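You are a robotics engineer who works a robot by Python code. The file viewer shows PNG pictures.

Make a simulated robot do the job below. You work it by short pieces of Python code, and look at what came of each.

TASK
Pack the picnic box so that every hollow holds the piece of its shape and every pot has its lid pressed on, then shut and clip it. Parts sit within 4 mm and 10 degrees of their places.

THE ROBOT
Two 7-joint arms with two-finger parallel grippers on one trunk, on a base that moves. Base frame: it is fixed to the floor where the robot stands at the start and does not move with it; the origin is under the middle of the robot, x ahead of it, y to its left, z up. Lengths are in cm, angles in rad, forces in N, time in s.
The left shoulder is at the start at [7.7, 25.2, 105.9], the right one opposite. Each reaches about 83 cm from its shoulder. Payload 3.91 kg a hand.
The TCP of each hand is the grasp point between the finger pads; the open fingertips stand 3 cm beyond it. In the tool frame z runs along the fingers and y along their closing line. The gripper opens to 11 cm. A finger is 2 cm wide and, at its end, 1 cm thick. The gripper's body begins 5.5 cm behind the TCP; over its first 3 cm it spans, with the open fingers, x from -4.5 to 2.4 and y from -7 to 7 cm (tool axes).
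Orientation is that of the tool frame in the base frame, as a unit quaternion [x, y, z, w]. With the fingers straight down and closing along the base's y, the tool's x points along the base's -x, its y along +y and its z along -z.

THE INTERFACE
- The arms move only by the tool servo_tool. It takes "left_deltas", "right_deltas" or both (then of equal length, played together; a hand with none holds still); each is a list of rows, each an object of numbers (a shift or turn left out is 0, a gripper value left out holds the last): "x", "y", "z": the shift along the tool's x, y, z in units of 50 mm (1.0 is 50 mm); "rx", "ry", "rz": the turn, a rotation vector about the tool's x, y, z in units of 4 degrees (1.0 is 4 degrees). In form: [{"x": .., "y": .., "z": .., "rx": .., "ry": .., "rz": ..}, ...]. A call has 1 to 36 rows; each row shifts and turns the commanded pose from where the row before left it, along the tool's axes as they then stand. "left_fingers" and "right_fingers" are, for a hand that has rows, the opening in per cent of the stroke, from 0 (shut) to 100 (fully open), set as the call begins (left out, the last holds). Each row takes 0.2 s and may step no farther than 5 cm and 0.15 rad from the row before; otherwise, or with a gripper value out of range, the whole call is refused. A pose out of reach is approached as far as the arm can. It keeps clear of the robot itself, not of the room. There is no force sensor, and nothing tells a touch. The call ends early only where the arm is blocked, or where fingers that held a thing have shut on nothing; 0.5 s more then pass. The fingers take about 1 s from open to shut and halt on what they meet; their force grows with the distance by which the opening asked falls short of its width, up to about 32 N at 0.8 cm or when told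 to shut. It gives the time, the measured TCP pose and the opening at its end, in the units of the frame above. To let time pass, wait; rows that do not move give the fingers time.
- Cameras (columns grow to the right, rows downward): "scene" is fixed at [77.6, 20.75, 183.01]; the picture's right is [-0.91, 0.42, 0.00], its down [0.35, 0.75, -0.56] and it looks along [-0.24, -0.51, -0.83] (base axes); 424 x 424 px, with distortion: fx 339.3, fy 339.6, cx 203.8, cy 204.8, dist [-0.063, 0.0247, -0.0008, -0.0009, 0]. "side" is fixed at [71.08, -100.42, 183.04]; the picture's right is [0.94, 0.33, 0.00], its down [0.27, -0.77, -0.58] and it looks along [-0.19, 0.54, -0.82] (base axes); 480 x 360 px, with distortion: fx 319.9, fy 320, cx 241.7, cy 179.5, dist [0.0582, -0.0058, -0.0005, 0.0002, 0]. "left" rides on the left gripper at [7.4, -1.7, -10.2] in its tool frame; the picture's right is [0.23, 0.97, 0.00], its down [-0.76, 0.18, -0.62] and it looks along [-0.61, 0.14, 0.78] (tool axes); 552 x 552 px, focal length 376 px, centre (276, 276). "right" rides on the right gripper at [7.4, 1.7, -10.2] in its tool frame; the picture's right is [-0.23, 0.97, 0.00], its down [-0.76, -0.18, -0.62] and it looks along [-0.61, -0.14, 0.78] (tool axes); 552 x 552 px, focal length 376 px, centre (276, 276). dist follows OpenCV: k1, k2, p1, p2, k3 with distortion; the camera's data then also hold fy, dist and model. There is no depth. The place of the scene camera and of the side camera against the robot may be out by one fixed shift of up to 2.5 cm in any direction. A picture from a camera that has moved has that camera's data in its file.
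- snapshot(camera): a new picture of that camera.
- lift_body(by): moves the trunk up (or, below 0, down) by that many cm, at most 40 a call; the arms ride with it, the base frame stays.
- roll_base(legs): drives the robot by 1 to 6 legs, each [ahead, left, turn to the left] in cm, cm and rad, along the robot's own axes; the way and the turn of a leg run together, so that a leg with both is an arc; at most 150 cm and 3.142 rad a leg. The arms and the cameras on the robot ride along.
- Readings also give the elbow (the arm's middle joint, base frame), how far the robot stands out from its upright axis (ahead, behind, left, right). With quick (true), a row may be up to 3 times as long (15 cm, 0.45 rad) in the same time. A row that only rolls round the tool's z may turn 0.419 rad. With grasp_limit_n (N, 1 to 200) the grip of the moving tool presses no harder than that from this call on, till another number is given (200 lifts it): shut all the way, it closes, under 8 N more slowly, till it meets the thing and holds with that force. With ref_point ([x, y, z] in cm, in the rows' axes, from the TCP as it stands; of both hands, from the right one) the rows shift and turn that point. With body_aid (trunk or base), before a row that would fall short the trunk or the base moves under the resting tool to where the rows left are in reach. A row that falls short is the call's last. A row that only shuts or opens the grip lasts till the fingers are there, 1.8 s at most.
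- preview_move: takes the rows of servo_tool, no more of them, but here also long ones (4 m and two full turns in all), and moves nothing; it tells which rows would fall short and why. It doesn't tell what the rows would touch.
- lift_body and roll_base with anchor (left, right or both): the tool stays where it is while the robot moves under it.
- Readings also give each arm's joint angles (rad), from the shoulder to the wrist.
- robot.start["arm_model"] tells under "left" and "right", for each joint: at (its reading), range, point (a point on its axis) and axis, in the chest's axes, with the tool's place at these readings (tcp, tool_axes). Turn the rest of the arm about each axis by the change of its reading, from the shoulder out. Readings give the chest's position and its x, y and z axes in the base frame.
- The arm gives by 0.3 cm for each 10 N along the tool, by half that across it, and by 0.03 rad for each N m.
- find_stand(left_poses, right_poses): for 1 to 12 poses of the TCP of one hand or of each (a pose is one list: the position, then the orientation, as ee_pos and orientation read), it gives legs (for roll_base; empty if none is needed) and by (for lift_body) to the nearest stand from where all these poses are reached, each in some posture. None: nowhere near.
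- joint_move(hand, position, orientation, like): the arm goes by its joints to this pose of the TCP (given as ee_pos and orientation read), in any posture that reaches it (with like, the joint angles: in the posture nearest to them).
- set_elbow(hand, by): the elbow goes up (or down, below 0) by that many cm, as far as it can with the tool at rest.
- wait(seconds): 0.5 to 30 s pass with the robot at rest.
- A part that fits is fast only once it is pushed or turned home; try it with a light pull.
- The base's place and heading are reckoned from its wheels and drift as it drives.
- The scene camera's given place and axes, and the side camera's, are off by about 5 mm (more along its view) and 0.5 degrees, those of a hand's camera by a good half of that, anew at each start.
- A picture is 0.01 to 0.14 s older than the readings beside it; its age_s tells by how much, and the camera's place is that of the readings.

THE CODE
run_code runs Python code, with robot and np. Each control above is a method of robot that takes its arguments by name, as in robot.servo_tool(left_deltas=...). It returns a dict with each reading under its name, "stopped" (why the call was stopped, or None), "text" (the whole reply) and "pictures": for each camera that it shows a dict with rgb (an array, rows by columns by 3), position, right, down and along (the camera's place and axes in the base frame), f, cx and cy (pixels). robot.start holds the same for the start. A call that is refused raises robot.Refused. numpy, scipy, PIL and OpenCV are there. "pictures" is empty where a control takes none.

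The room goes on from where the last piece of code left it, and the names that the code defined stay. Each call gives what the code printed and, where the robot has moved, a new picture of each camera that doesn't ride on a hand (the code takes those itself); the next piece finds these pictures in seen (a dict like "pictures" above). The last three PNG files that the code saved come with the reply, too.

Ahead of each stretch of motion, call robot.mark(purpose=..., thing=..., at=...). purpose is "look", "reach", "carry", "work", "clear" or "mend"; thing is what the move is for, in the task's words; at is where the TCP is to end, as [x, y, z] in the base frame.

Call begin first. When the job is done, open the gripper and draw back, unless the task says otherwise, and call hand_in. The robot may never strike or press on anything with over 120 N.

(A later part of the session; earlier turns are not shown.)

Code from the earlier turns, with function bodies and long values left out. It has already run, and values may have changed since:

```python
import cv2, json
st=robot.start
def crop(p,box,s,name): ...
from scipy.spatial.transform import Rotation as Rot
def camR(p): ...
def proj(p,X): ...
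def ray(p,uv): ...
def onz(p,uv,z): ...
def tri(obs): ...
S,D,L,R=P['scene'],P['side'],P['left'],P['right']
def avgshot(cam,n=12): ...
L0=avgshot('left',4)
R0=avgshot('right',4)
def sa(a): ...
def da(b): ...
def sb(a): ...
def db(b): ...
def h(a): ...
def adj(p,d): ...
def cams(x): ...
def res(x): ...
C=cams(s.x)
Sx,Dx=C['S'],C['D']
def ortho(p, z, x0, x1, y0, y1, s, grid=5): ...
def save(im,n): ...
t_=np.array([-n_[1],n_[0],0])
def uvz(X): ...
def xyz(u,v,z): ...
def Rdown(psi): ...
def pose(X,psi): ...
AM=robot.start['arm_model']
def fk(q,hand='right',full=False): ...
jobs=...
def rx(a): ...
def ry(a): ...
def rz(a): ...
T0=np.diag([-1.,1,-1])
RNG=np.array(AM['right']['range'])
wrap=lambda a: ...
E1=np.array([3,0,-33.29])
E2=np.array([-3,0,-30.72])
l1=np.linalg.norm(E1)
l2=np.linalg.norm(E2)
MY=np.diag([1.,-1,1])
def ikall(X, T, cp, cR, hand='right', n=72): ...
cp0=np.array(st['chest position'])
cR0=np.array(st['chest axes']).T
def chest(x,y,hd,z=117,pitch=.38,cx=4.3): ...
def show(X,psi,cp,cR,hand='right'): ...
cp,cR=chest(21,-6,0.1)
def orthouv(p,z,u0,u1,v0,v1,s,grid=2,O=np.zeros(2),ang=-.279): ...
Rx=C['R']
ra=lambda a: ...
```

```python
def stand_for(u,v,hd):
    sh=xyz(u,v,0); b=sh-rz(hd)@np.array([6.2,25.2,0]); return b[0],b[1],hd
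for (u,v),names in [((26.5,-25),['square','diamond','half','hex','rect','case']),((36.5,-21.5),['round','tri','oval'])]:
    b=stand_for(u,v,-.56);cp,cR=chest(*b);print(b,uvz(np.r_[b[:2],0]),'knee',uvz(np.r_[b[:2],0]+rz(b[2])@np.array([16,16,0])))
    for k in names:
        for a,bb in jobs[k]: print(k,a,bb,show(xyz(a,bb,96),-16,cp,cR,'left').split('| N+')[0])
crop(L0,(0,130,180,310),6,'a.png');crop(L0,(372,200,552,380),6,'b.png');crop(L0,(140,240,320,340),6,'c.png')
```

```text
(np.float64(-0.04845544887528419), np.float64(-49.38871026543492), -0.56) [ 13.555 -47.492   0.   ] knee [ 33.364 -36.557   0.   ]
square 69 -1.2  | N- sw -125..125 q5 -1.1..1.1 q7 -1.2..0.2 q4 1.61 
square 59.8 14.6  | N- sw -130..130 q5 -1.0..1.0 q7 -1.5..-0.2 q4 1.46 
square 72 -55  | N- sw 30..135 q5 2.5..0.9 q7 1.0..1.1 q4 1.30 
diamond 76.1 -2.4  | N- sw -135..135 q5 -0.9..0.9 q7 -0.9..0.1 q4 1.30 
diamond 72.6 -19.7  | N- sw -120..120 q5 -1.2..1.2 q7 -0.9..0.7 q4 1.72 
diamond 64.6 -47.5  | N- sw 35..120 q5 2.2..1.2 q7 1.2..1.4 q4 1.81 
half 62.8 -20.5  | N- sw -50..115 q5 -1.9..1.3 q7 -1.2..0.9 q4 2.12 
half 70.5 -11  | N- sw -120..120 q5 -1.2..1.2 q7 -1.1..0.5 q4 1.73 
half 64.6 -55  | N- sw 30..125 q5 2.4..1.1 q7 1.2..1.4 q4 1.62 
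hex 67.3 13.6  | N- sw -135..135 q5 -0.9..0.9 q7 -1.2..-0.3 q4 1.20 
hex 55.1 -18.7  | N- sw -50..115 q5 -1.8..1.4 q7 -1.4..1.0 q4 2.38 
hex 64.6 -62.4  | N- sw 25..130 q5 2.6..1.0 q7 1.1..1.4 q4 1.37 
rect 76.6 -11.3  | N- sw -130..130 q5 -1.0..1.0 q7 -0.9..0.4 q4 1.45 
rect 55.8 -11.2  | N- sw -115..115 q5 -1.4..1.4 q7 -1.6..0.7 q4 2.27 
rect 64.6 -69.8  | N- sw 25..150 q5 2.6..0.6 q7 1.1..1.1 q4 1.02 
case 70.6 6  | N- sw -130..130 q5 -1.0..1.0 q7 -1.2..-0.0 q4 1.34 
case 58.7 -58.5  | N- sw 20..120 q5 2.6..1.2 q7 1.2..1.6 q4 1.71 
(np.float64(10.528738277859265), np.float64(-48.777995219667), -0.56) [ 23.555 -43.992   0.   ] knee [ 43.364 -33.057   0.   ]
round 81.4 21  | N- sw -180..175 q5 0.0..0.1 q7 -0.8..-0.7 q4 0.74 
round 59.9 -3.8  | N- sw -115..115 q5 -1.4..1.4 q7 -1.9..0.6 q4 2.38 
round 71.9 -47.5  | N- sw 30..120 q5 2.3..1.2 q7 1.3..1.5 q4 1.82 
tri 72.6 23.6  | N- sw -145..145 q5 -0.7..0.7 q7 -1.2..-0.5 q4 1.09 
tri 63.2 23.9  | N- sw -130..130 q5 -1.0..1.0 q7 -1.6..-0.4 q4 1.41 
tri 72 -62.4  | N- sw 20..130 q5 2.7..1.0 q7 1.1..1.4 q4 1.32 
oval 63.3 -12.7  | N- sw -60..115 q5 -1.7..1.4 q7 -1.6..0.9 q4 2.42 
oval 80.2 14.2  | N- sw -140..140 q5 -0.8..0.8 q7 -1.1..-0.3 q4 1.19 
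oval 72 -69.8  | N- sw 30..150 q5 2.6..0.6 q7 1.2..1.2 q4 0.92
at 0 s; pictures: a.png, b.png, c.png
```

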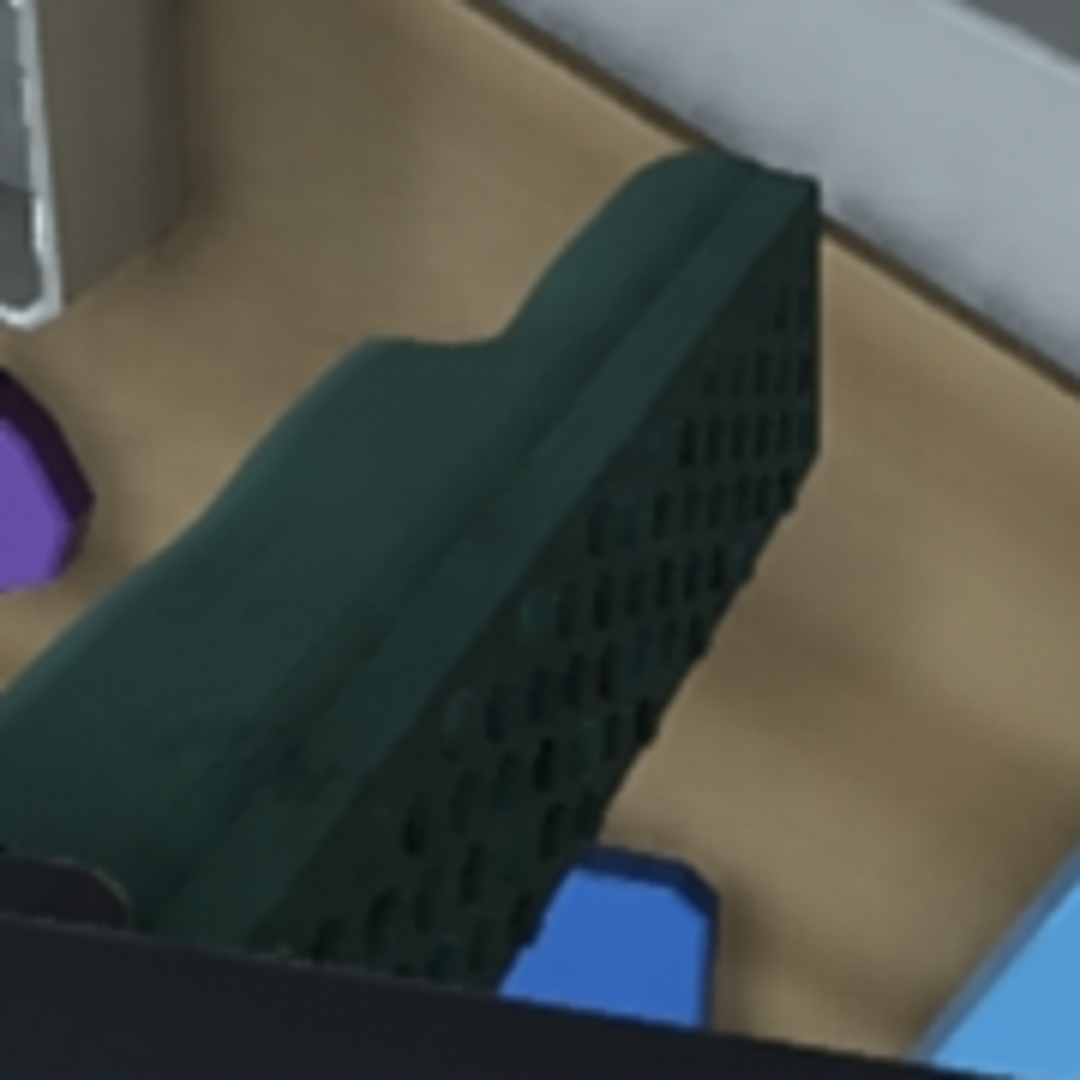

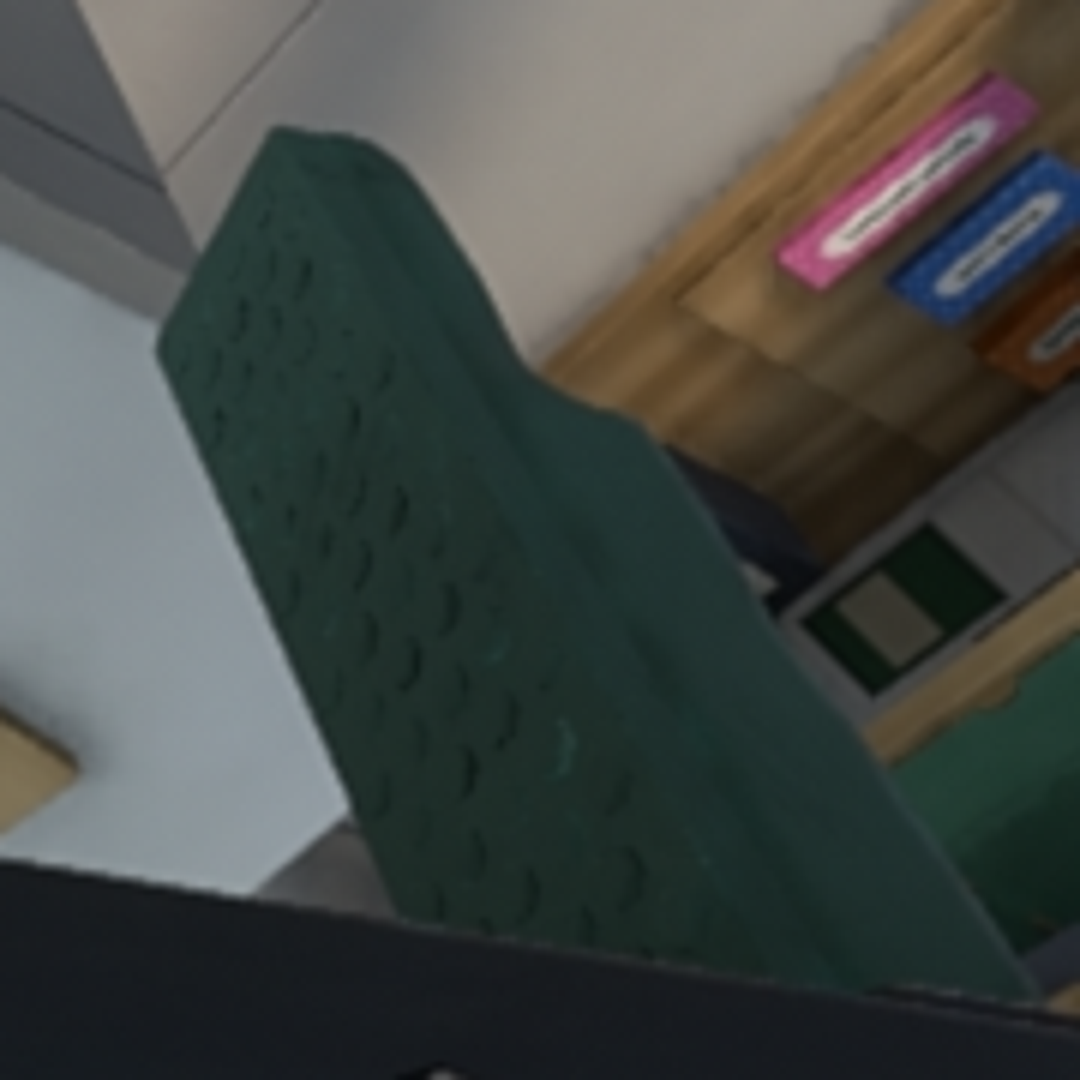

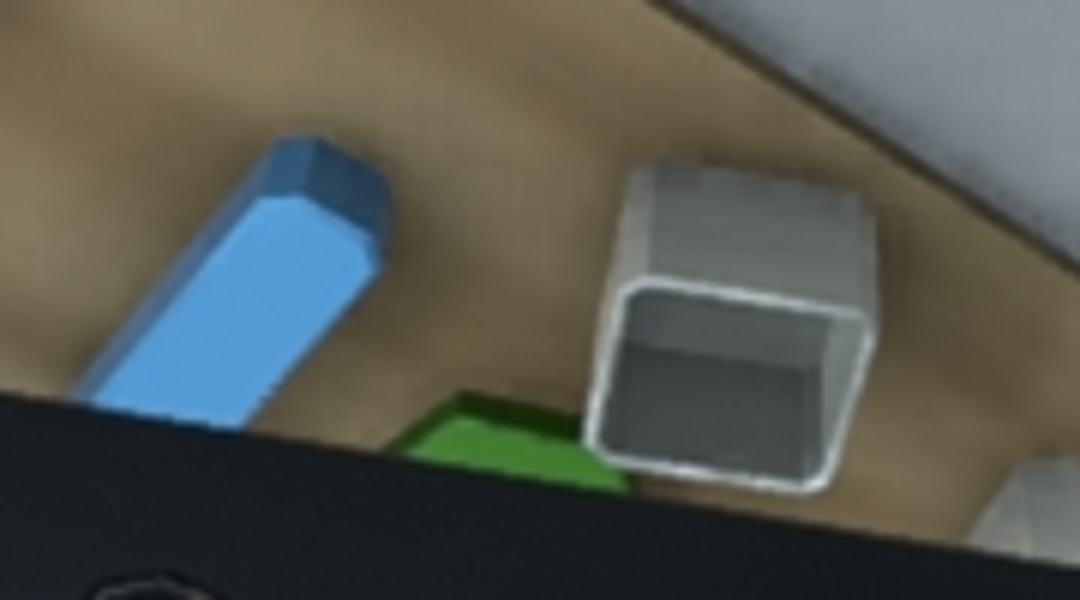

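```python
def to_rows(p0,R0_,poses):
    rows=[]
    for p,Rr in poses:
        d=R0_.inv().apply(p-p0)/5.; w=np.degrees((R0_.inv()*Rr).as_rotvec())/4.
        rows.append(dict(zip(['x','y','z','rx','ry','rz'],map(float,np.r_[d,w])))); p0,R0_=p,Rr
    return rows
def emul(b,pts,dz=0):
    # poses as they would be from stand b, previewed from the present stand
    out=[]
    for X,psi in pts:
        out.append((rz(-b[2])@(X-np.r_[b[:2],0])+[0,0,dz],Rdown(psi-np.degrees(b[2]))))
    return out
pL=np.array(st['left_ee_pos']);RL=Rot.from_quat(st['left_orientation'])
psis={'square':[-3,0,-16],'diamond':[-30,-30,-16],'half':[-7,-100,74],'hex':[-30,-30,-46],'rect':[-45,0,-16],'case':[-26,74],'round':[0,0,-16],'tri':[-30,0,-46],'oval':[-45,-10,-16]}
for (u,v),names in [((26.5,-25),['square','diamond','half','hex','rect','case']),((36.5,-21.5),['round','tri','oval'])]:
    b=stand_for(u,v,-.56)
    for k in names:
      for dz in (0,-10):
        pts=[]
        for (a,bb),ps in zip(jobs[k],psis[k]): pts+=[(xyz(a,bb,104),ps),(xyz(a,bb,94),ps),(xyz(a,bb,104),ps)]
        try: print(k,dz,robot.preview_move(left_deltas=to_rows(pL,RL,emul(b,pts,dz)))['text'])
        except robot.Refused as e: print(k,e)
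# fingertip corners in the tool frame, by the nominal camera
Tl=RL.as_matrix()
pc=Tl.T@(L0['position']-pL);print(pc,camR(L0)@Tl)
for uv in [(820/6,130+182/6),(820/6,130+455/6),(372+274/6,200+128/6),(372+157/6,200+350/6)]:
    d=Tl.T@ray(L0,uv)[0];print(pc+d*(3-pc[2])/d[2])
for uv in [(640/6,130+175/6),(500/6,130+338/6),(365/6,130+342/6),(200/6,130+525/6),(0,130+692/6),(372+400/6,200+165/6),(372+530/6,200+368/6),(372+635/6,200+420/6),(372+1040/6,200+990/6)]:
    d=Tl.T@ray(L0,uv)[0];print('back',pc+d*(.9-pc[0])/d[0])
```

```text
square 0 left hand would fall short: row 4, 5, 6, 7 (row 4: joint 1, 6 at its end (1 is at the shoulder); short by 18.5 cm and 0.052 rad; another posture of the arm reaches the last pose; with body_aid the robot looks for a place from which the rows are in reach)
square -10 every row is in reach
diamond 0 every row is in reach
diamond -10 every row is in reach
half 0 every row is in reach
half -10 every row is in reach
hex 0 left hand would fall short: row 1, 2, 3, 4 (row 1: joint 1, 6 at its end (1 is at the shoulder); short by 30.0 cm and 0.017 rad; another posture of the arm reaches the last pose; with body_aid the robot looks for a place from which the rows are in reach)
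hex -10 every row is in reach
rect 0 left hand would fall short: row 4, 5, 7, 8, 9 (row 4: joint 1, 6 at its end (1 is at the shoulder); short by 7.7 cm and 0.297 rad; another posture of the arm reaches the last pose; with body_aid the robot looks for a place from which the rows are in reach)
rect -10 every row is in reach
case 0 left hand would fall short: row 1 (row 1: joint 1, 6 at its end (1 is at the shoulder); short by 15.9 cm and 0.017 rad; another posture of the arm reaches the last pose; with body_aid the robot looks for a place from which the rows are in reach)
case -10 every row is in reach
round 0 left hand would fall short: row 1, 2, 4, 5, 6, 7 (row 1: joint 1, 6 at its end (1 is at the shoulder); short by 32.3 cm and 0.209 rad; another posture of the arm reaches the last pose; with body_aid the robot looks for a place from which the rows are in reach)
round -10 every row is in reach
tri 0 left hand would fall short: row 1, 2, 3, 4, 5, 6, 7 (row 1: joint 1, 6 at its end (1 is at the shoulder); short by 39.3 cm and 0.017 rad; another posture of the arm reaches the last pose; with body_aid the robot looks for a place from which the rows are in reach)
tri -10 every row is in reach
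oval 0 left hand would fall short: row 1, 3, 7, 8, 9 (row 1: joint 1, 6 at its end (1 is at the shoulder); short by 2.4 cm and 0.017 rad; the last pose is in reach with the trunk moved by 10.0 cm; with body_aid the robot looks for a place from which the rows are in reach)
oval -10 every row is in reach
[  7.42   -1.649 -10.323] [[ 0.227  0.974  0.003]
 [-0.762  0.18  -0.622]
 [-0.607  0.139  0.783]]
[ 1.168 -5.435  3.   ]
[-0.722 -5.43   3.   ]
[1.165 5.658 3.   ]
[-0.726  5.671  3.   ]
back [ 0.9   -6.545  3.132]
back [ 0.9   -6.492  0.872]
back [ 0.9   -7.04   0.557]
back [ 0.9   -6.956 -1.306]
back [ 0.9   -7.055 -2.7  ]
back [0.9   6.881 3.412]
back [0.9   6.877 0.997]
back [0.9   7.432 0.634]
back [ 0.9    7.525 -3.661]
at 0 s; pictures: scene, side
```

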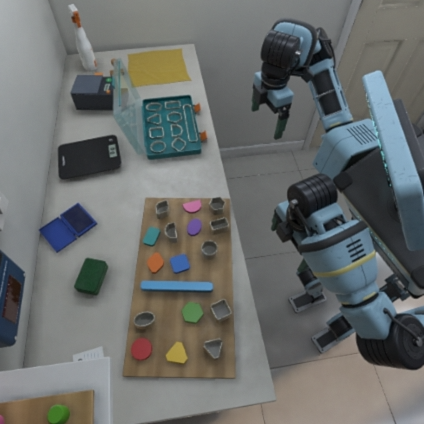

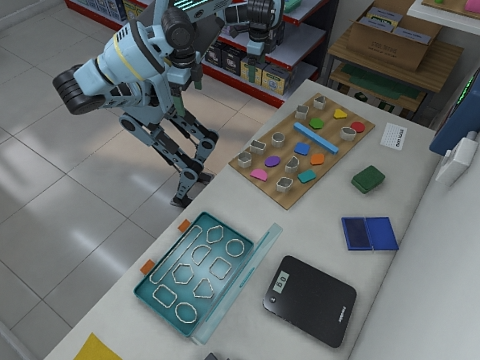

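```python
print('wall',uvz(onz(Sx,[(222,157),(302,148)],0)))
print('shelf',tri([(Sx,(110,357)),(Dx,(408,8))]))
robot.mark(purpose='reach',thing='square lid',at=[66,-20.2,93])
r=robot.lift_body(by=12);print(r['text'])
L1=avgshot('left',3);crop(L1,(0,0,552,360),2,'a.png')
```

```text
wall [[  31.227 -119.832    0.   ]
 [ -28.57  -120.022    0.   ]]
shelf (array([ 84.875,   6.871, 131.162]), [array([ 1.7, -0.6]), array([ 0.9, -0. ])])
time: 2.0
left_ee_pos: [42.94, -5.37, 123.63]
left_orientation: [0.0, 1.0, 0.001, -0.002]
left_grip_width: 11.02
left_joint angles: [2.255, -0.024, -1.178, 1.307, 1.787, -2.011, 1.44]
left_elbow: [36.61, 21.76, 129.38]
right_ee_pos: [32.08, -37.13, 132.88]
right_orientation: [-0.001, 1.0, 0.001, -0.001]
right_grip_width: 10.99
right_joint angles: [0.333, 2.169, 0.721, 1.787, -0.778, 1.955, -2.52]
right_elbow: [8.38, -51.63, 138.32]
trunk travel left (down, up): [-44.2, 7.3]
robot x, y, heading: [-0.16, -0.01, 0.002]
stands out: [47.9, 28.0, 31.4, 59.6]
chest position: [3.29, -0.03, 118.95]
chest axes: [[0.9272, 0.0001, -0.3747], [-0.0001, 1.0, 0.0002], [0.3747, -0.0002, 0.9272]]
at 2 s; pictures: scene, side, a.png
```

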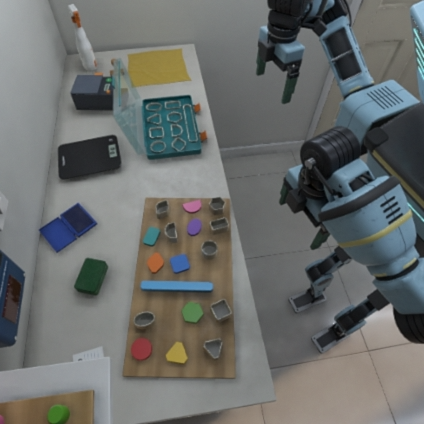

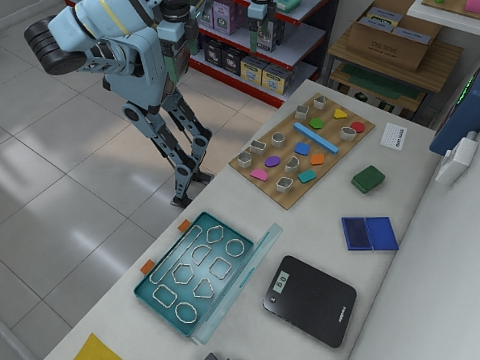

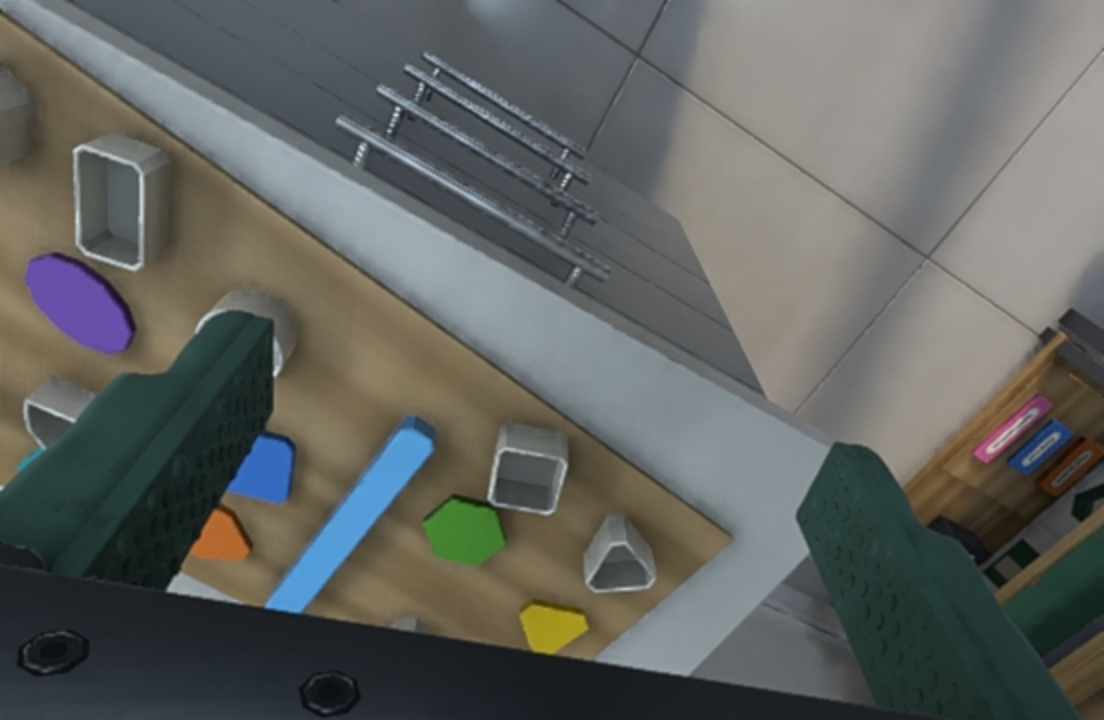

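```python
r_L1=r
def stand_for(u,v,hd):
    sh=xyz(u,v,0); b=sh-rz(hd)@np.array([5.3,25.2,0]); return np.array([b[0],b[1],hd])
def leg_to(cur,b):
    d=rz(-cur[2])[:2,:2]@(np.array(b[:2])-cur[:2]);th=b[2]-cur[2]
    if abs(th)>1e-3:
        V=np.array([[np.sin(th),-(1-np.cos(th))],[1-np.cos(th),np.sin(th)]])/th; d=np.linalg.solve(V,d)
    return [float(d[0]),float(d[1]),float(th)]
bC=stand_for(26.5,-25,-.56);lg=leg_to(np.array(r['robot x, y, heading']),bC);print(bC,lg)
r=robot.roll_base(legs=[lg]);print(r['text'])
L2=avgshot('left',3);r_L2=r;crop(L2,(0,0,552,360),2,'a.png')
R2=avgshot('right',3);crop(R2,(0,0,552,360),2,'b.png')
```

```text
[  0.714 -49.867  -0.56 ] [14.764087210623797, -48.3215806770081, -0.562]
time: 6.8
left_ee_pos: [32.33, -77.82, 123.82]
left_orientation: [0.287, 0.958, 0.001, 0.0]
left_grip_width: 11.02
left_joint angles: [2.257, -0.024, -1.176, 1.307, 1.787, -2.011, 1.442]
left_elbow: [41.55, -51.57, 129.21]
right_ee_pos: [5.72, -98.37, 133.07]
right_orientation: [0.287, 0.958, 0.0, 0.001]
right_grip_width: 10.99
right_joint angles: [0.337, 2.169, 0.721, 1.787, -0.777, 1.955, -2.519]
right_elbow: [-22.11, -97.35, 138.56]
trunk travel left (down, up): [-44.1, 7.3]
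robot x, y, heading: [-0.76, -50.05, -0.582]
stands out: [47.7, 28.0, 31.4, 59.6]
chest position: [2.18, -51.61, 118.94]
chest axes: [[0.7743, -0.5105, -0.374], [0.5506, 0.8347, 0.0006], [0.3118, -0.2064, 0.9274]]
at 7 s; pictures: scene, side, a.png, b.png
```

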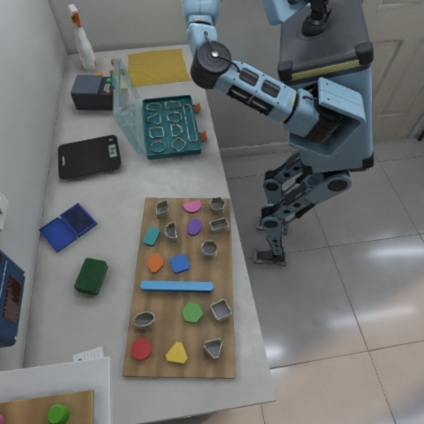

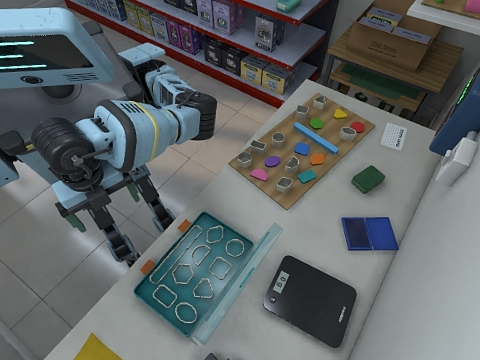

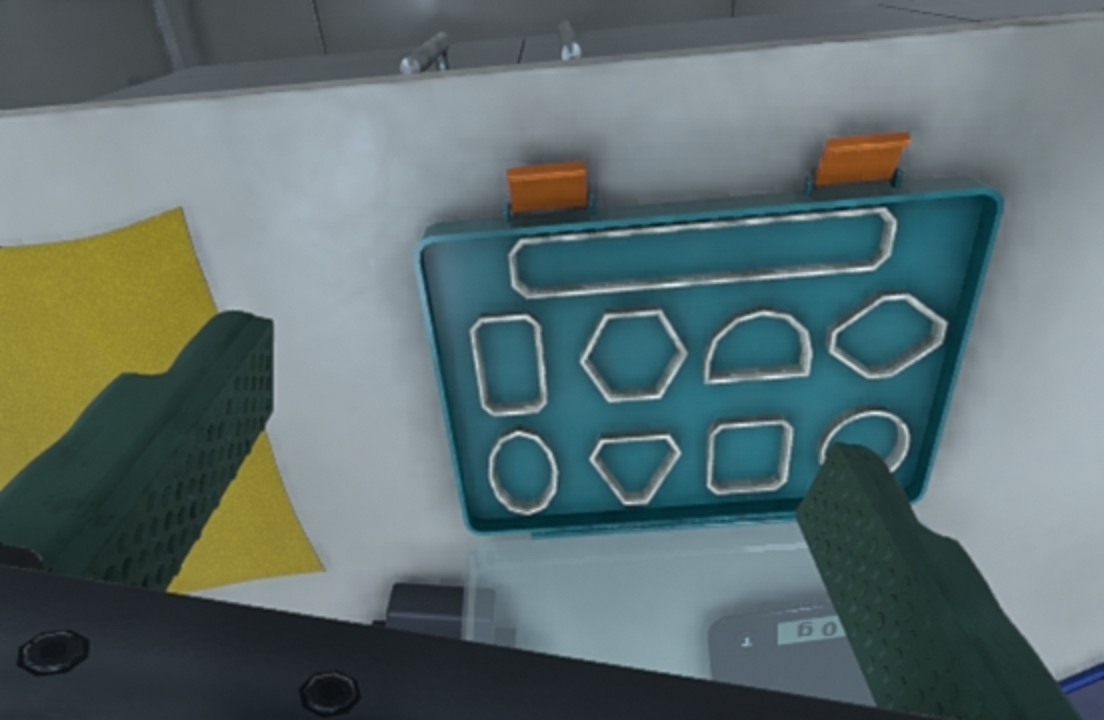

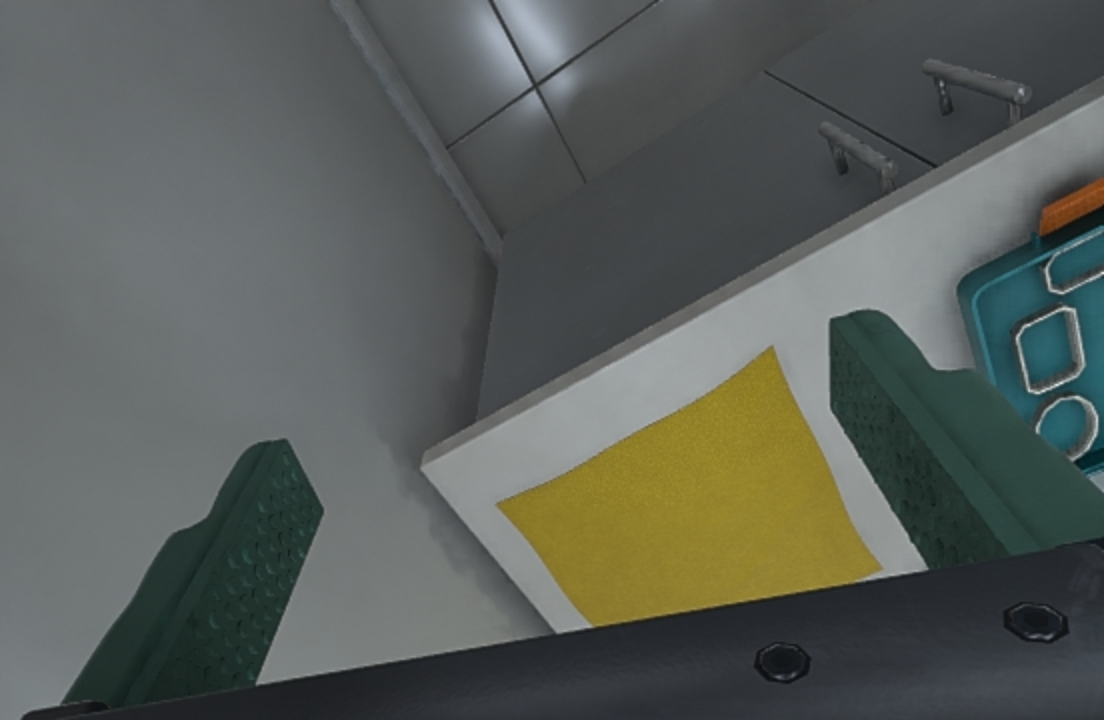

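```python
save(orthouv(L2,91.5,52,78,-76,-41,36,1),'a.png')
save(orthouv(L2,91.5,60,77,-74,-42,40,0),'b.png')
for rr,p in [(st,L0),(r_L1,L1),(r_L2,L2)]:
    T=Rot.from_quat(rr['left_orientation']).as_matrix();print(T.T@(p['position']-rr['left_ee_pos']),(camR(p)@T).ravel())
for rr,p in [(st,R0),(r_L2,R2)]:
    T=Rot.from_quat(rr['right_orientation']).as_matrix();print(T.T@(p['position']-rr['right_ee_pos']),(camR(p)@T).ravel())
print(L['position'],L0['position'],L['along'],L0['along'])
a=robot.snapshot(camera='left')['pictures']['left'];print(a['position'],L2['position'],a['along'],L2['along'],np.std(a['rgb']-L2['f32']))
```

```text
[  7.42   -1.649 -10.323] [ 0.227  0.974  0.003 -0.762  0.18  -0.622 -0.607  0.139  0.783]
[  7.311  -1.469 -10.354] [ 0.226  0.974 -0.001 -0.762  0.177 -0.623 -0.606  0.141  0.783]
[  7.372  -1.704 -10.429] [ 0.226  0.974  0.    -0.762  0.177 -0.622 -0.606  0.141  0.783]
[  7.287   1.665 -10.12 ] [-0.228  0.974 -0.    -0.762 -0.179 -0.622 -0.606 -0.142  0.783]
[  7.268   1.674 -10.043] [-0.227  0.974 -0.001 -0.763 -0.178 -0.621 -0.605 -0.141  0.783]
[ 35.44  -7.03 122.19] [ 35.44  -7.03 122.19] [ 0.607  0.141 -0.782] [ 0.607  0.141 -0.782]
[ 25.23 -75.21 134.25] [ 25.23 -75.21 134.25] [ 0.584 -0.214 -0.783] [ 0.584 -0.214 -0.783] 0.9182241
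at 7 s; pictures: a.png, b.png
```

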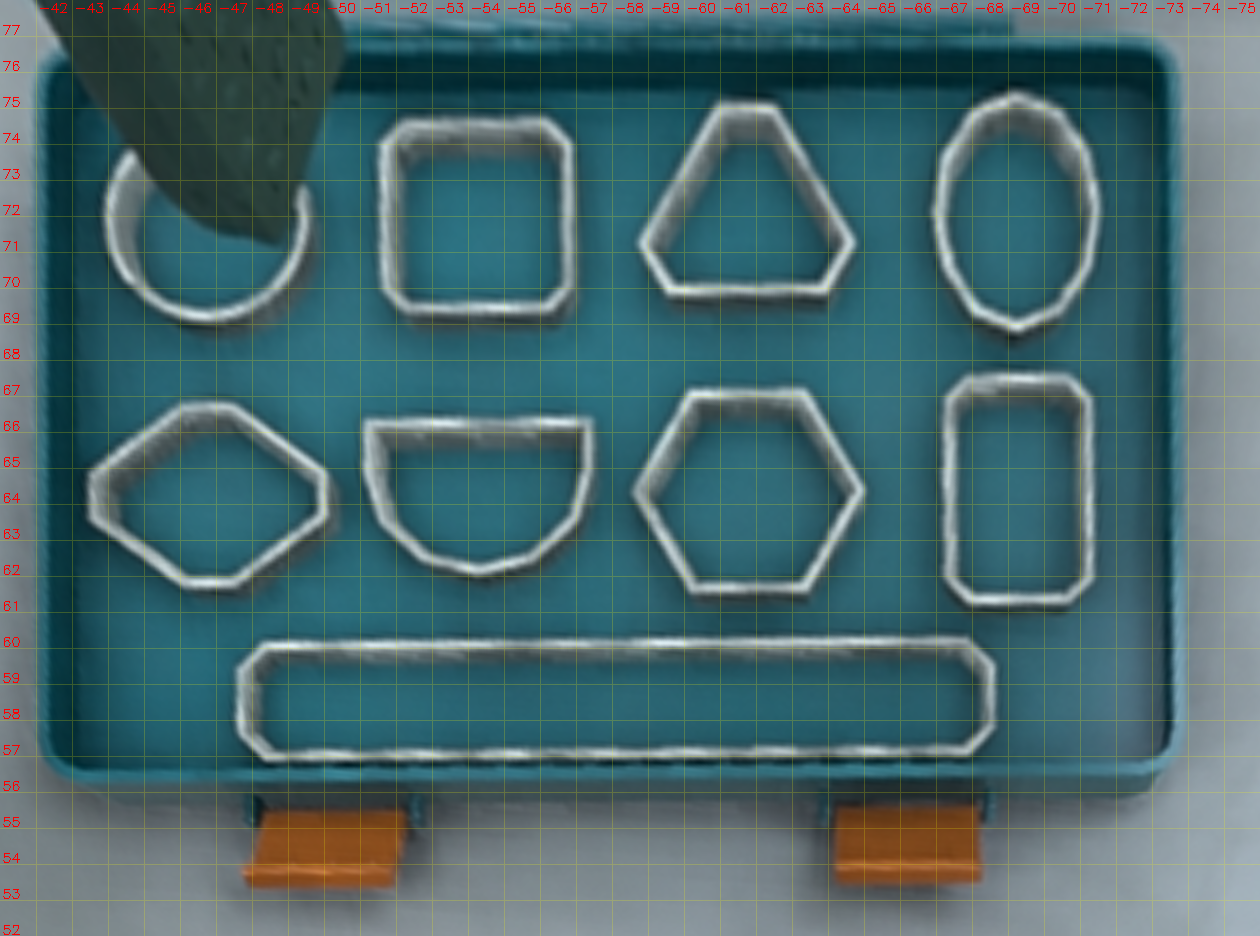

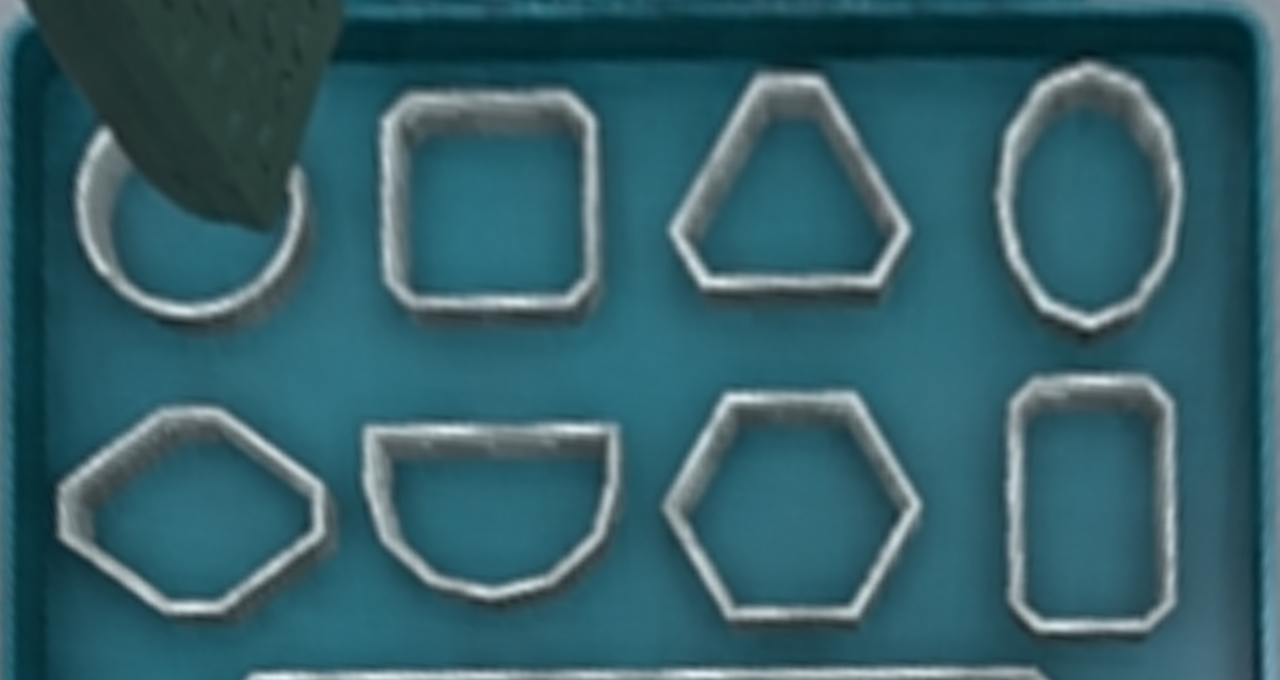

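```python
src=r'''
import numpy as np, cv2
from scipy import ndimage as ndi
from scipy.optimize import least_squares
def poly_nd(V):
    V=np.array(V,float);E=np.roll(V,-1,0)-V;N=np.c_[E[:,1],-E[:,0]];N/=np.linalg.norm(N,axis=1)[:,None];return N,(N*V).sum(1)
def angs(a): a=np.radians(a);return np.c_[np.cos(a),np.sin(a)]
def shape_nd(s,G):
    g=lambda k:G[s+'.'+k]
    if s=='round': return angs(np.arange(NROUND)*360/NROUND),np.full(NROUND,g('a'))
    if s=='square': return angs(np.arange(8)*45),np.tile([g('a'),g('c')],4)
    if s=='hex': return angs(np.arange(6)*60),np.full(6,g('a'))
    if s=='tri': return angs(np.arange(6)*60),np.tile([g('a'),g('b')],3)
    if s in('rect','case','box'):
        c=(g('a')+g('b')-g('c'))/2**.5
        return angs(np.arange(8)*45),np.tile([g('a'),c,g('b'),c],2)
    if s=='oval': return poly_nd(angs(np.arange(12)*30)*[g('a'),g('b')])
    if s=='diamond':
        a,b,c,d=g('a'),g('b'),g('c'),g('d')
        return poly_nd([(a,-c),(a,c),(d,b),(-d,b),(-a,c),(-a,-c),(-d,-b),(d,-b)])
    if s=='half':
        a,b,c=g('a'),g('b'),g('c')
        return poly_nd([(a,-b),(a,b)]+[(-a+c+c*x,b*y) for x,y in angs(90+np.arange(7)*30)])
def verts(N,d):
    Np=np.roll(N,1,0);dp=np.roll(d,1);det=Np[:,0]*N[:,1]-Np[:,1]*N[:,0]
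    return np.c_[(dp*N[:,1]-d*Np[:,1])/det,(Np[:,0]*d-N[:,0]*dp)/det]
def H(R,t): M=np.eye(4);M[:3,:3]=R;M[:3,3]=t;return M
def rv(w): return cv2.Rodrigues(np.array(w,float))[0]
K6=['x','y','z','rx','ry','rz']
def g6(G,n): return np.array([G.get(n+'.'+k,0.) for k in K6])
def toolH(v,G):
    d=g6(G,v['name']);T=v['T'];M=H(rv(d[3:])@T[:3,:3],T[:3,3]+d[:3])
    s=g6(G,'stand'+v['stand']);c=np.array([55,-40,0.])
    return H(rz(s[5]),c-rz(s[5])@c+s[:3])@M
def camH(v,G):
    d=g6(G,'he'+v['hand']);M=HE0[v['hand']]
    return toolH(v,G)@H(rv(d[3:])@M[:3,:3],M[:3,3]+d[:3])
def ascam(v,G):
    M=camH(v,G);return dict(rgb=v['rgb'],position=M[:3,3],right=M[:3,0],down=M[:3,1],along=M[:3,2],f=G['f'],cx=276.,cy=276.)
def objH(o,G,v=None):
    # o = 'kind:shape[:tag]'; frame at the bottom centre
    kind,s=o.split(':')[:2];d=g6(G,o)
    if kind in('ring','wall'):
        b=g6(G,'box');B=H(rz(b[5]),[b[0],b[1],G['zf']])
        return B if kind=='wall' else B@H(rz(d[5]),d[:3])
    M=H(rv([d[3],d[4],0])@rz(d[5]),d[:3])
    if o.count(':')==2 and o.split(':')[2].startswith('h'): return toolH(v,G)@H(T0,[0,0,3])@M   # held: from the fingertips, z up
    M[2,3]+=G['zb'];return M
def levels(o,G):
    kind,s=o.split(':')[:2]
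    if kind=='lid': return {'top':(G['olid'],G['hlid']),'bot':(G['olid'],0.)}
    if kind=='case': return {'top':(0.,G['hcase']),'bot':(0.,0.)}
    if kind=='pot': return {'ridge':(-.08,G['hpot']),'bot':(0.,0.)}
    if kind=='ring': return {'ridge':(G['oring'],G['hringc' if s=='case' else 'hring']),'inb':(G['oring']-.1,0.),'bot':(G['oring']+.1,0.)}
    if kind=='wall': return {'ridge':(0.,G['hwall']),'inb':(-.15,0.)}
def prism(o,G):
    kind,s=o.split(':')[:2];N,d=shape_nd(s,G);lv=levels(o,G)
    return N,d+lv.get('bot',(0,))[0],(lv.get('top') or lv['ridge'])[1]
def loop(o,lv,G,M):
    N,d=shape_nd(o.split(':')[1],G);off,z=levels(o,G)[lv];V=verts(N,d+off)
    return np.c_[V,np.full(len(V),z)]@M[:3,:3].T+M[:3,3],np.c_[N,np.zeros(len(N))]@M[:3,:3].T
def pj(C,X,G):
    c=(X-C[:3,3])@C[:3,:3];z=np.maximum(c[...,2:],.5);return c[...,:2]/z*G['f']+276
def hits(c,X,N,d,z0,z1):
    A=np.r_[np.c_[N,np.zeros(len(N))],[[0,0,1],[0,0,-1]]];b=np.r_[d,z1,-z0]
    num=b-A@c;den=(X-c)@A.T;den[np.abs(den)<1e-9]=1e-9;t=num/den
    return np.maximum(np.where(den<0,t,-9).max(1),0)<np.minimum(np.where(den>0,t,9).min(1),1)
def visible(v,G,X,skip):
    C=camH(v,G);c=C[:3,3];uv=pj(C,X,G);ok=(uv>5).all(1)&(uv<547).all(1)&((X-c)@C[:3,2]>2)
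    ok&=uv[:,1]<((280+.153*uv[:,0]) if v['hand']=='left' else (356-.165*uv[:,0]))
    Ti=np.linalg.inv(toolH(v,G));tr=lambda M,Y:Y@M[:3,:3].T+M[:3,3];w=v['w']/2;NB=angs([0,90,180,270])
    for sg in(1,-1):
        for th,z1 in((1.15,3.1),(1.7,.9)):
            lo,hi=sorted((sg*(w-.12),sg*(w+th+.1)));ok&=~hits(tr(Ti,c),tr(Ti,X),NB,np.array([1.12,hi,1.12,-lo]),-6,z1)
    for o in v['objs']:
        if o==skip or o.startswith('ring'): continue
        Mi=np.linalg.inv(objH(o,G,v));N,d,h=prism(o,G)
        if o.startswith('wall'):
            ok&=~hits(tr(Mi,c),tr(Mi,X),NB,np.array([-G['box.a']+.3,16,G['box.a']+.2,16]),0,h);continue
        ok&=~hits(tr(Mi,c),tr(Mi,X),N,d+.15,0,h+.05)
    return ok
def measure(v,G,rng=3.,only=None):
    C=camH(v,G);c=C[:3,3];im=v['sm'];out=[];ss=np.arange(-rng-2,rng+2.01,.25)
    for o in (only or v['objs']):
        M=objH(o,G,v);kind=o.split(':')[0]
        for lv in levels(o,G):
            if (o,lv) in v.get('skip',()): continue
            V,N=loop(o,lv,G,M);V2=np.roll(V,-1,0);a=pj(C,V,G);b=pj(C,V2,G);X=[];I=[]
            for i in range(len(V)):
                fc=N[i]@(c-V[i])/np.linalg.norm(c-V[i]);Lp=np.linalg.norm(a[i]-b[i])
                if lv=='bot' and fc<.25 or lv=='inb' and fc>-.25 or Lp>900 or Lp<2: continue
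                if kind=='wall' and i%2: continue
                mg=min(.45,(14 if kind=='wall' else 2)/Lp);k=int(np.clip(Lp/4,1,14))
                for t in mg+(1-2*mg)*(np.arange(k)+.5)/k: X.append(V[i]*(1-t)+V2[i]*t);I.append(i)
            if not X: continue
            X=np.array(X);I=np.array(I);ok=visible(v,G,X,o);X=X[ok];I=I[ok]
            if len(X)<3: continue
            uv=pj(C,X,G);e=(b-a)[I];n=np.c_[e[:,1],-e[:,0]];n/=np.linalg.norm(n,axis=1)[:,None]
            n*=np.sign((n*(pj(C,X+.05*N[I],G)-uv)).sum(1))[:,None]
            Q=(uv[:,None]+ss[None,:,None]*n[:,None]-.5).astype(np.float32)
            pr=cv2.remap(im,Q[...,0],Q[...,1],cv2.INTER_CUBIC,borderMode=cv2.BORDER_REPLICATE)
            gf=lambda y,o_,s_=2.: ndi.gaussian_filter1d(y.astype(float),s_,axis=1,order=o_,mode='nearest')
            if lv=='ridge': y=pr.mean(2);sc=-gf(y-y.mean(1)[:,None],2,2.5)*16;th=3 if kind=='wall' else 5
            elif lv=='top':
                ct=np.median(pr[:,:4].reshape(-1,3),axis=0);y=np.linalg.norm(pr-ct,axis=2);sc=gf(y,1)*4;th=6
                sc=sc*(np.roll(y,8,1)<30)
            elif kind in('pot',): sc=gf((pr[...,0]-pr[...,2])/(pr.mean(2)+5)*100,1)*4*v.get('potsign',{}).get(o,1);th=3
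            elif kind=='ring': sc=gf((pr[...,2]-pr[...,0])/(pr.mean(2)+5)*100,1)*4*(1 if lv=='bot' else -1);th=5
            elif kind=='wall': sc=-gf(pr.mean(2),1)*4;th=3
            else: sc=np.linalg.norm(gf(pr,1),axis=2)*4*(gf(pr[...,0],1)>-.1);th=5
            wgt=np.exp(-.5*(ss/(rng*1.2))**2)*(np.abs(ss)<=rng);j=np.clip((sc*wgt).argmax(1),2,len(ss)-3);r=np.arange(len(j))
            for _ in range(4): j=np.clip(j+np.stack([sc[r,j-1],sc[r,j],sc[r,j+1]]).argmax(0)-1,2,len(ss)-3)
            y0,y1,y2=sc[r,j-1],sc[r,j],sc[r,j+1];s=ss[j]+.25*np.clip(.5*(y0-y2)/(y0-2*y1+y2-1e-9),-1,1)
            ok=(y1>th)&(np.abs(s)<rng+.3)
            if ok.sum()>=2: out.append((o,lv,I[ok],(uv+s[:,None]*n)[ok]))
    v['meas']=out;return out
def vres(v,G,split=False):
    C=camH(v,G);r=[];Ms={}
    for o,lv,I,uv in v['meas']:
        if o not in Ms: Ms[o]=objH(o,G,v)
        a=pj(C,loop(o,lv,G,Ms[o])[0],G);e=(np.roll(a,-1,0)-a)[I];q=uv-a[I]
        r.append((e[:,0]*q[:,1]-e[:,1]*q[:,0])/np.linalg.norm(e,axis=1)/(1. if split else (.5 if lv in('top','ridge') else 1.)))
    if split: return r
    if v.get('tips') is not None:
        Ct=np.linalg.inv(toolH(v,G))@C
        for (sx,sy),uv in v['tips']: r.append((pj(Ct,np.array([sx*G['fw'],sy*(v['w']/2+G['fy']),3.]),G)-uv)/.3)
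    return np.concatenate(r) if r else np.zeros(0)
def depends(k,v):
    n=k.rsplit('.',1)[0]
    if n in VN: return n==v['name']
    if ':' in n: return any(m[0]==n for m in v['meas'])
    if n in SH: return any(m[0].split(':')[1]==n for m in v['meas'])
    return True
def solve(views,G,free,prior,it=4):
    # prior: key -> (mean, sigma)
    free=list(dict.fromkeys(free));x0={k:G.get(k,0.) for k in free}
    for k in free: G.setdefault(k,0.)
    for _ in range(it):
        A=np.zeros((len(free),)*2);b=np.zeros(len(free))
        for v in views:
            r=vres(v,G)
            if not len(r): continue
            J=np.zeros((len(r),len(free)))
            for j,k in enumerate(free):
                if depends(k,v): g=G[k];G[k]=g+1e-5;J[:,j]=(vres(v,G)-r)/1e-5;G[k]=g
            sc=max(1.,1.5*np.median(np.abs(r)));w=1/(1+(r/sc)**2)
            if v.get('tips'): w[-2*len(v['tips']):]=1
            A+=J.T@(J*w[:,None]);b+=J.T@(w*r)
        for j,k in enumerate(free):
            m,s=prior.get(k,(x0[k],.3 if k.split('.')[-1] in('rx','ry','rz') else 1.));A[j,j]+=1/s**2;b[j]+=(G[k]-m)/s**2
        dx=-np.linalg.solve(A,b)
        for j,k in enumerate(free): G[k]+=dx[j]
    return dict(zip(free,np.sqrt(np.diag(np.linalg.inv(A)))))
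def overlay(v,G,box=(0,0,552,370),s=2,name='a.png',pts=True):
    im=cv2.resize(v['rgb'][box[1]:box[3],box[0]:box[2]],None,fx=s,fy=s,interpolation=cv2.INTER_CUBIC);C=camH(v,G);f=lambda uv:((uv-box[:2])*s*16-8).astype(np.int32)
    for o in v['objs']:
        M=objH(o,G,v)
        for lv in levels(o,G):
            if lv in('top','ridge'):
                V=loop(o,lv,G,M)[0]
                if ((V-C[:3,3])@C[:3,2]>2).all(): cv2.polylines(im,[f(pj(C,V,G))],True,(255,0,0),1,cv2.LINE_AA,4)
    if pts:
        for o,lv,I,uv in v.get('meas',[]):
            for q in f(uv): cv2.circle(im,tuple(map(int,q)),20,(255,255,0),-1,cv2.LINE_AA,4)
    if name: save(im,name)
    return im
'''
open('vis.py','w').write(src);exec(src)
NROUND=24
SH=['round','square','tri','oval','diamond','half','hex','rect','case']
def _he(y):
    M=np.array([[.2265*-y,.974,0],[-.762,.1775*-y,-.622],[-.606,.141*-y,.783]]).T;U,_,Vt=np.linalg.svd(M);return H(U@Vt,[7.36,1.68*y,-10.22])
HE0={'left':_he(-1),'right':_he(1)}
G={'f':376.5,'fw':.97,'fy':0.,'zb':89.9,'zf':90.0,'hlid':.9,'hpot':3.5,'hcase':1.9,'hring':1.45,'hringc':1.1,'hwall':2.3,'olid':.35,'oring':.4,
'round.a':2.33,'square.a':2.15,'square.c':2.78,'hex.a':2.28,'tri.a':2.52,'tri.b':1.71,'rect.a':2.65,'rect.b':1.55,'rect.c':.35,'case.a':10.05,'case.b':1.13,'case.c':.5,'oval.a':2.72,'oval.b':1.76,
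'diamond.a':2.83,'diamond.b':2.02,'diamond.c':.4,'diamond.d':.55,'half.a':1.65,'half.b':2.63,'half.c':2.6,'box.a':9.85,'box.b':15.3,'box.c':.7}
def setp(o,x,y,deg,z=0): G[o+'.x']=x;G[o+'.y']=y;G[o+'.rz']=np.radians(deg);G[o+'.z']=z
bc=xyz(66.1,-57.55,0);setp('box',bc[0],bc[1],-15.8)
for s_,u,v,a in [('round',72,-46.35,0),('square',72,-53.8,0),('tri',72.05,-61.3,0),('oval',72.1,-68.8,0),('diamond',64.3,-46.35,90),('half',64.25,-53.85,0),('hex',64.35,-61.35,0),('rect',64.4,-68.85,0),('case',58.75,-57.65,90)]:
    setp('ring:'+s_,u-66.1,v+57.55,a)
dd=t_*.95
for s_,x,y,a in [('round',84,-2.3,0),('square',66.1,-20.2,-3),('tri',76.1,2.5,-2),('oval',57.3,-29.7,43),('diamond',72.4,-23.4,62),('half',54.7,-36.8,-97),('hex',68.5,-5.5,0),('rect',70.6,-32.1,48)]: setp('lid:'+s_,x+dd[0],y+dd[1],a)
for s_,x,y,a in [('round',56.8,-19.9,0),('square',61.5,-2.4,0),('tri',67.2,5.4,82),('oval',80.7,-8.2,-10),('diamond',64.3,-38.8,45),('half',64.9,-29.9,168),('hex',48,-33,20),('rect',50.7,-26,-3)]: setp('pot:'+s_,x+dd[0],y+dd[1],a)
setp('case:case',69.5+dd[0],-13.9+dd[1],-25.7)
G['stand0.x'],G['stand0.y']=dd[:2]
OBJ=['lid:'+s for s in SH[:8]]+['pot:'+s for s in SH[:8]]+['case:case']+['ring:'+s for s in SH]+['wall:box']
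VN={};STAND='1'
def mkview(name,p,r,hand='left',stand=None,objs=None):
    T1=H(Rot.from_quat(r[hand+'_orientation']).as_matrix(),r[hand+'_ee_pos']);T2=H(camR(p).T,p['position'])@np.linalg.inv(HE0[hand])
    T=H(Rot.from_matrix([T1[:3,:3],T2[:3,:3]]).mean().as_matrix(),(T1[:3,3]+T2[:3,3])/2)
    v=dict(name=name,hand=hand,stand=stand or STAND,T=T,T1=T1,T2=T2,rgb=p['rgb'],sm=p['f32'],w=r[hand+'_grip_width'],objs=list(objs or OBJ),r={k:x for k,x in r.items() if k!='pictures'},meas=[])
    VN[name]=v;return v
V=[mkview('L0',L0,st,stand='0'),mkview('R0',R0,st,'right','0'),mkview('L1',L1,r_L1,stand='0'),mkview('L2',L2,r_L2),mkview('R2',R2,r_L2,'right')]
V[0]['tips']=[((1,-1),(820/6,130+182/6)),((-1,-1),(820/6,130+455/6)),((1,1),(372+274/6,200+128/6)),((-1,1),(372+157/6,200+350/6))]
for v in V: measure(v,G,6)
overlay(V[1],G,name='a.png');overlay(V[2],G,name='b.png');overlay(V[3],G,name='c.png')
```

```text
at 7 s; pictures: a.png, b.png, c.png
```

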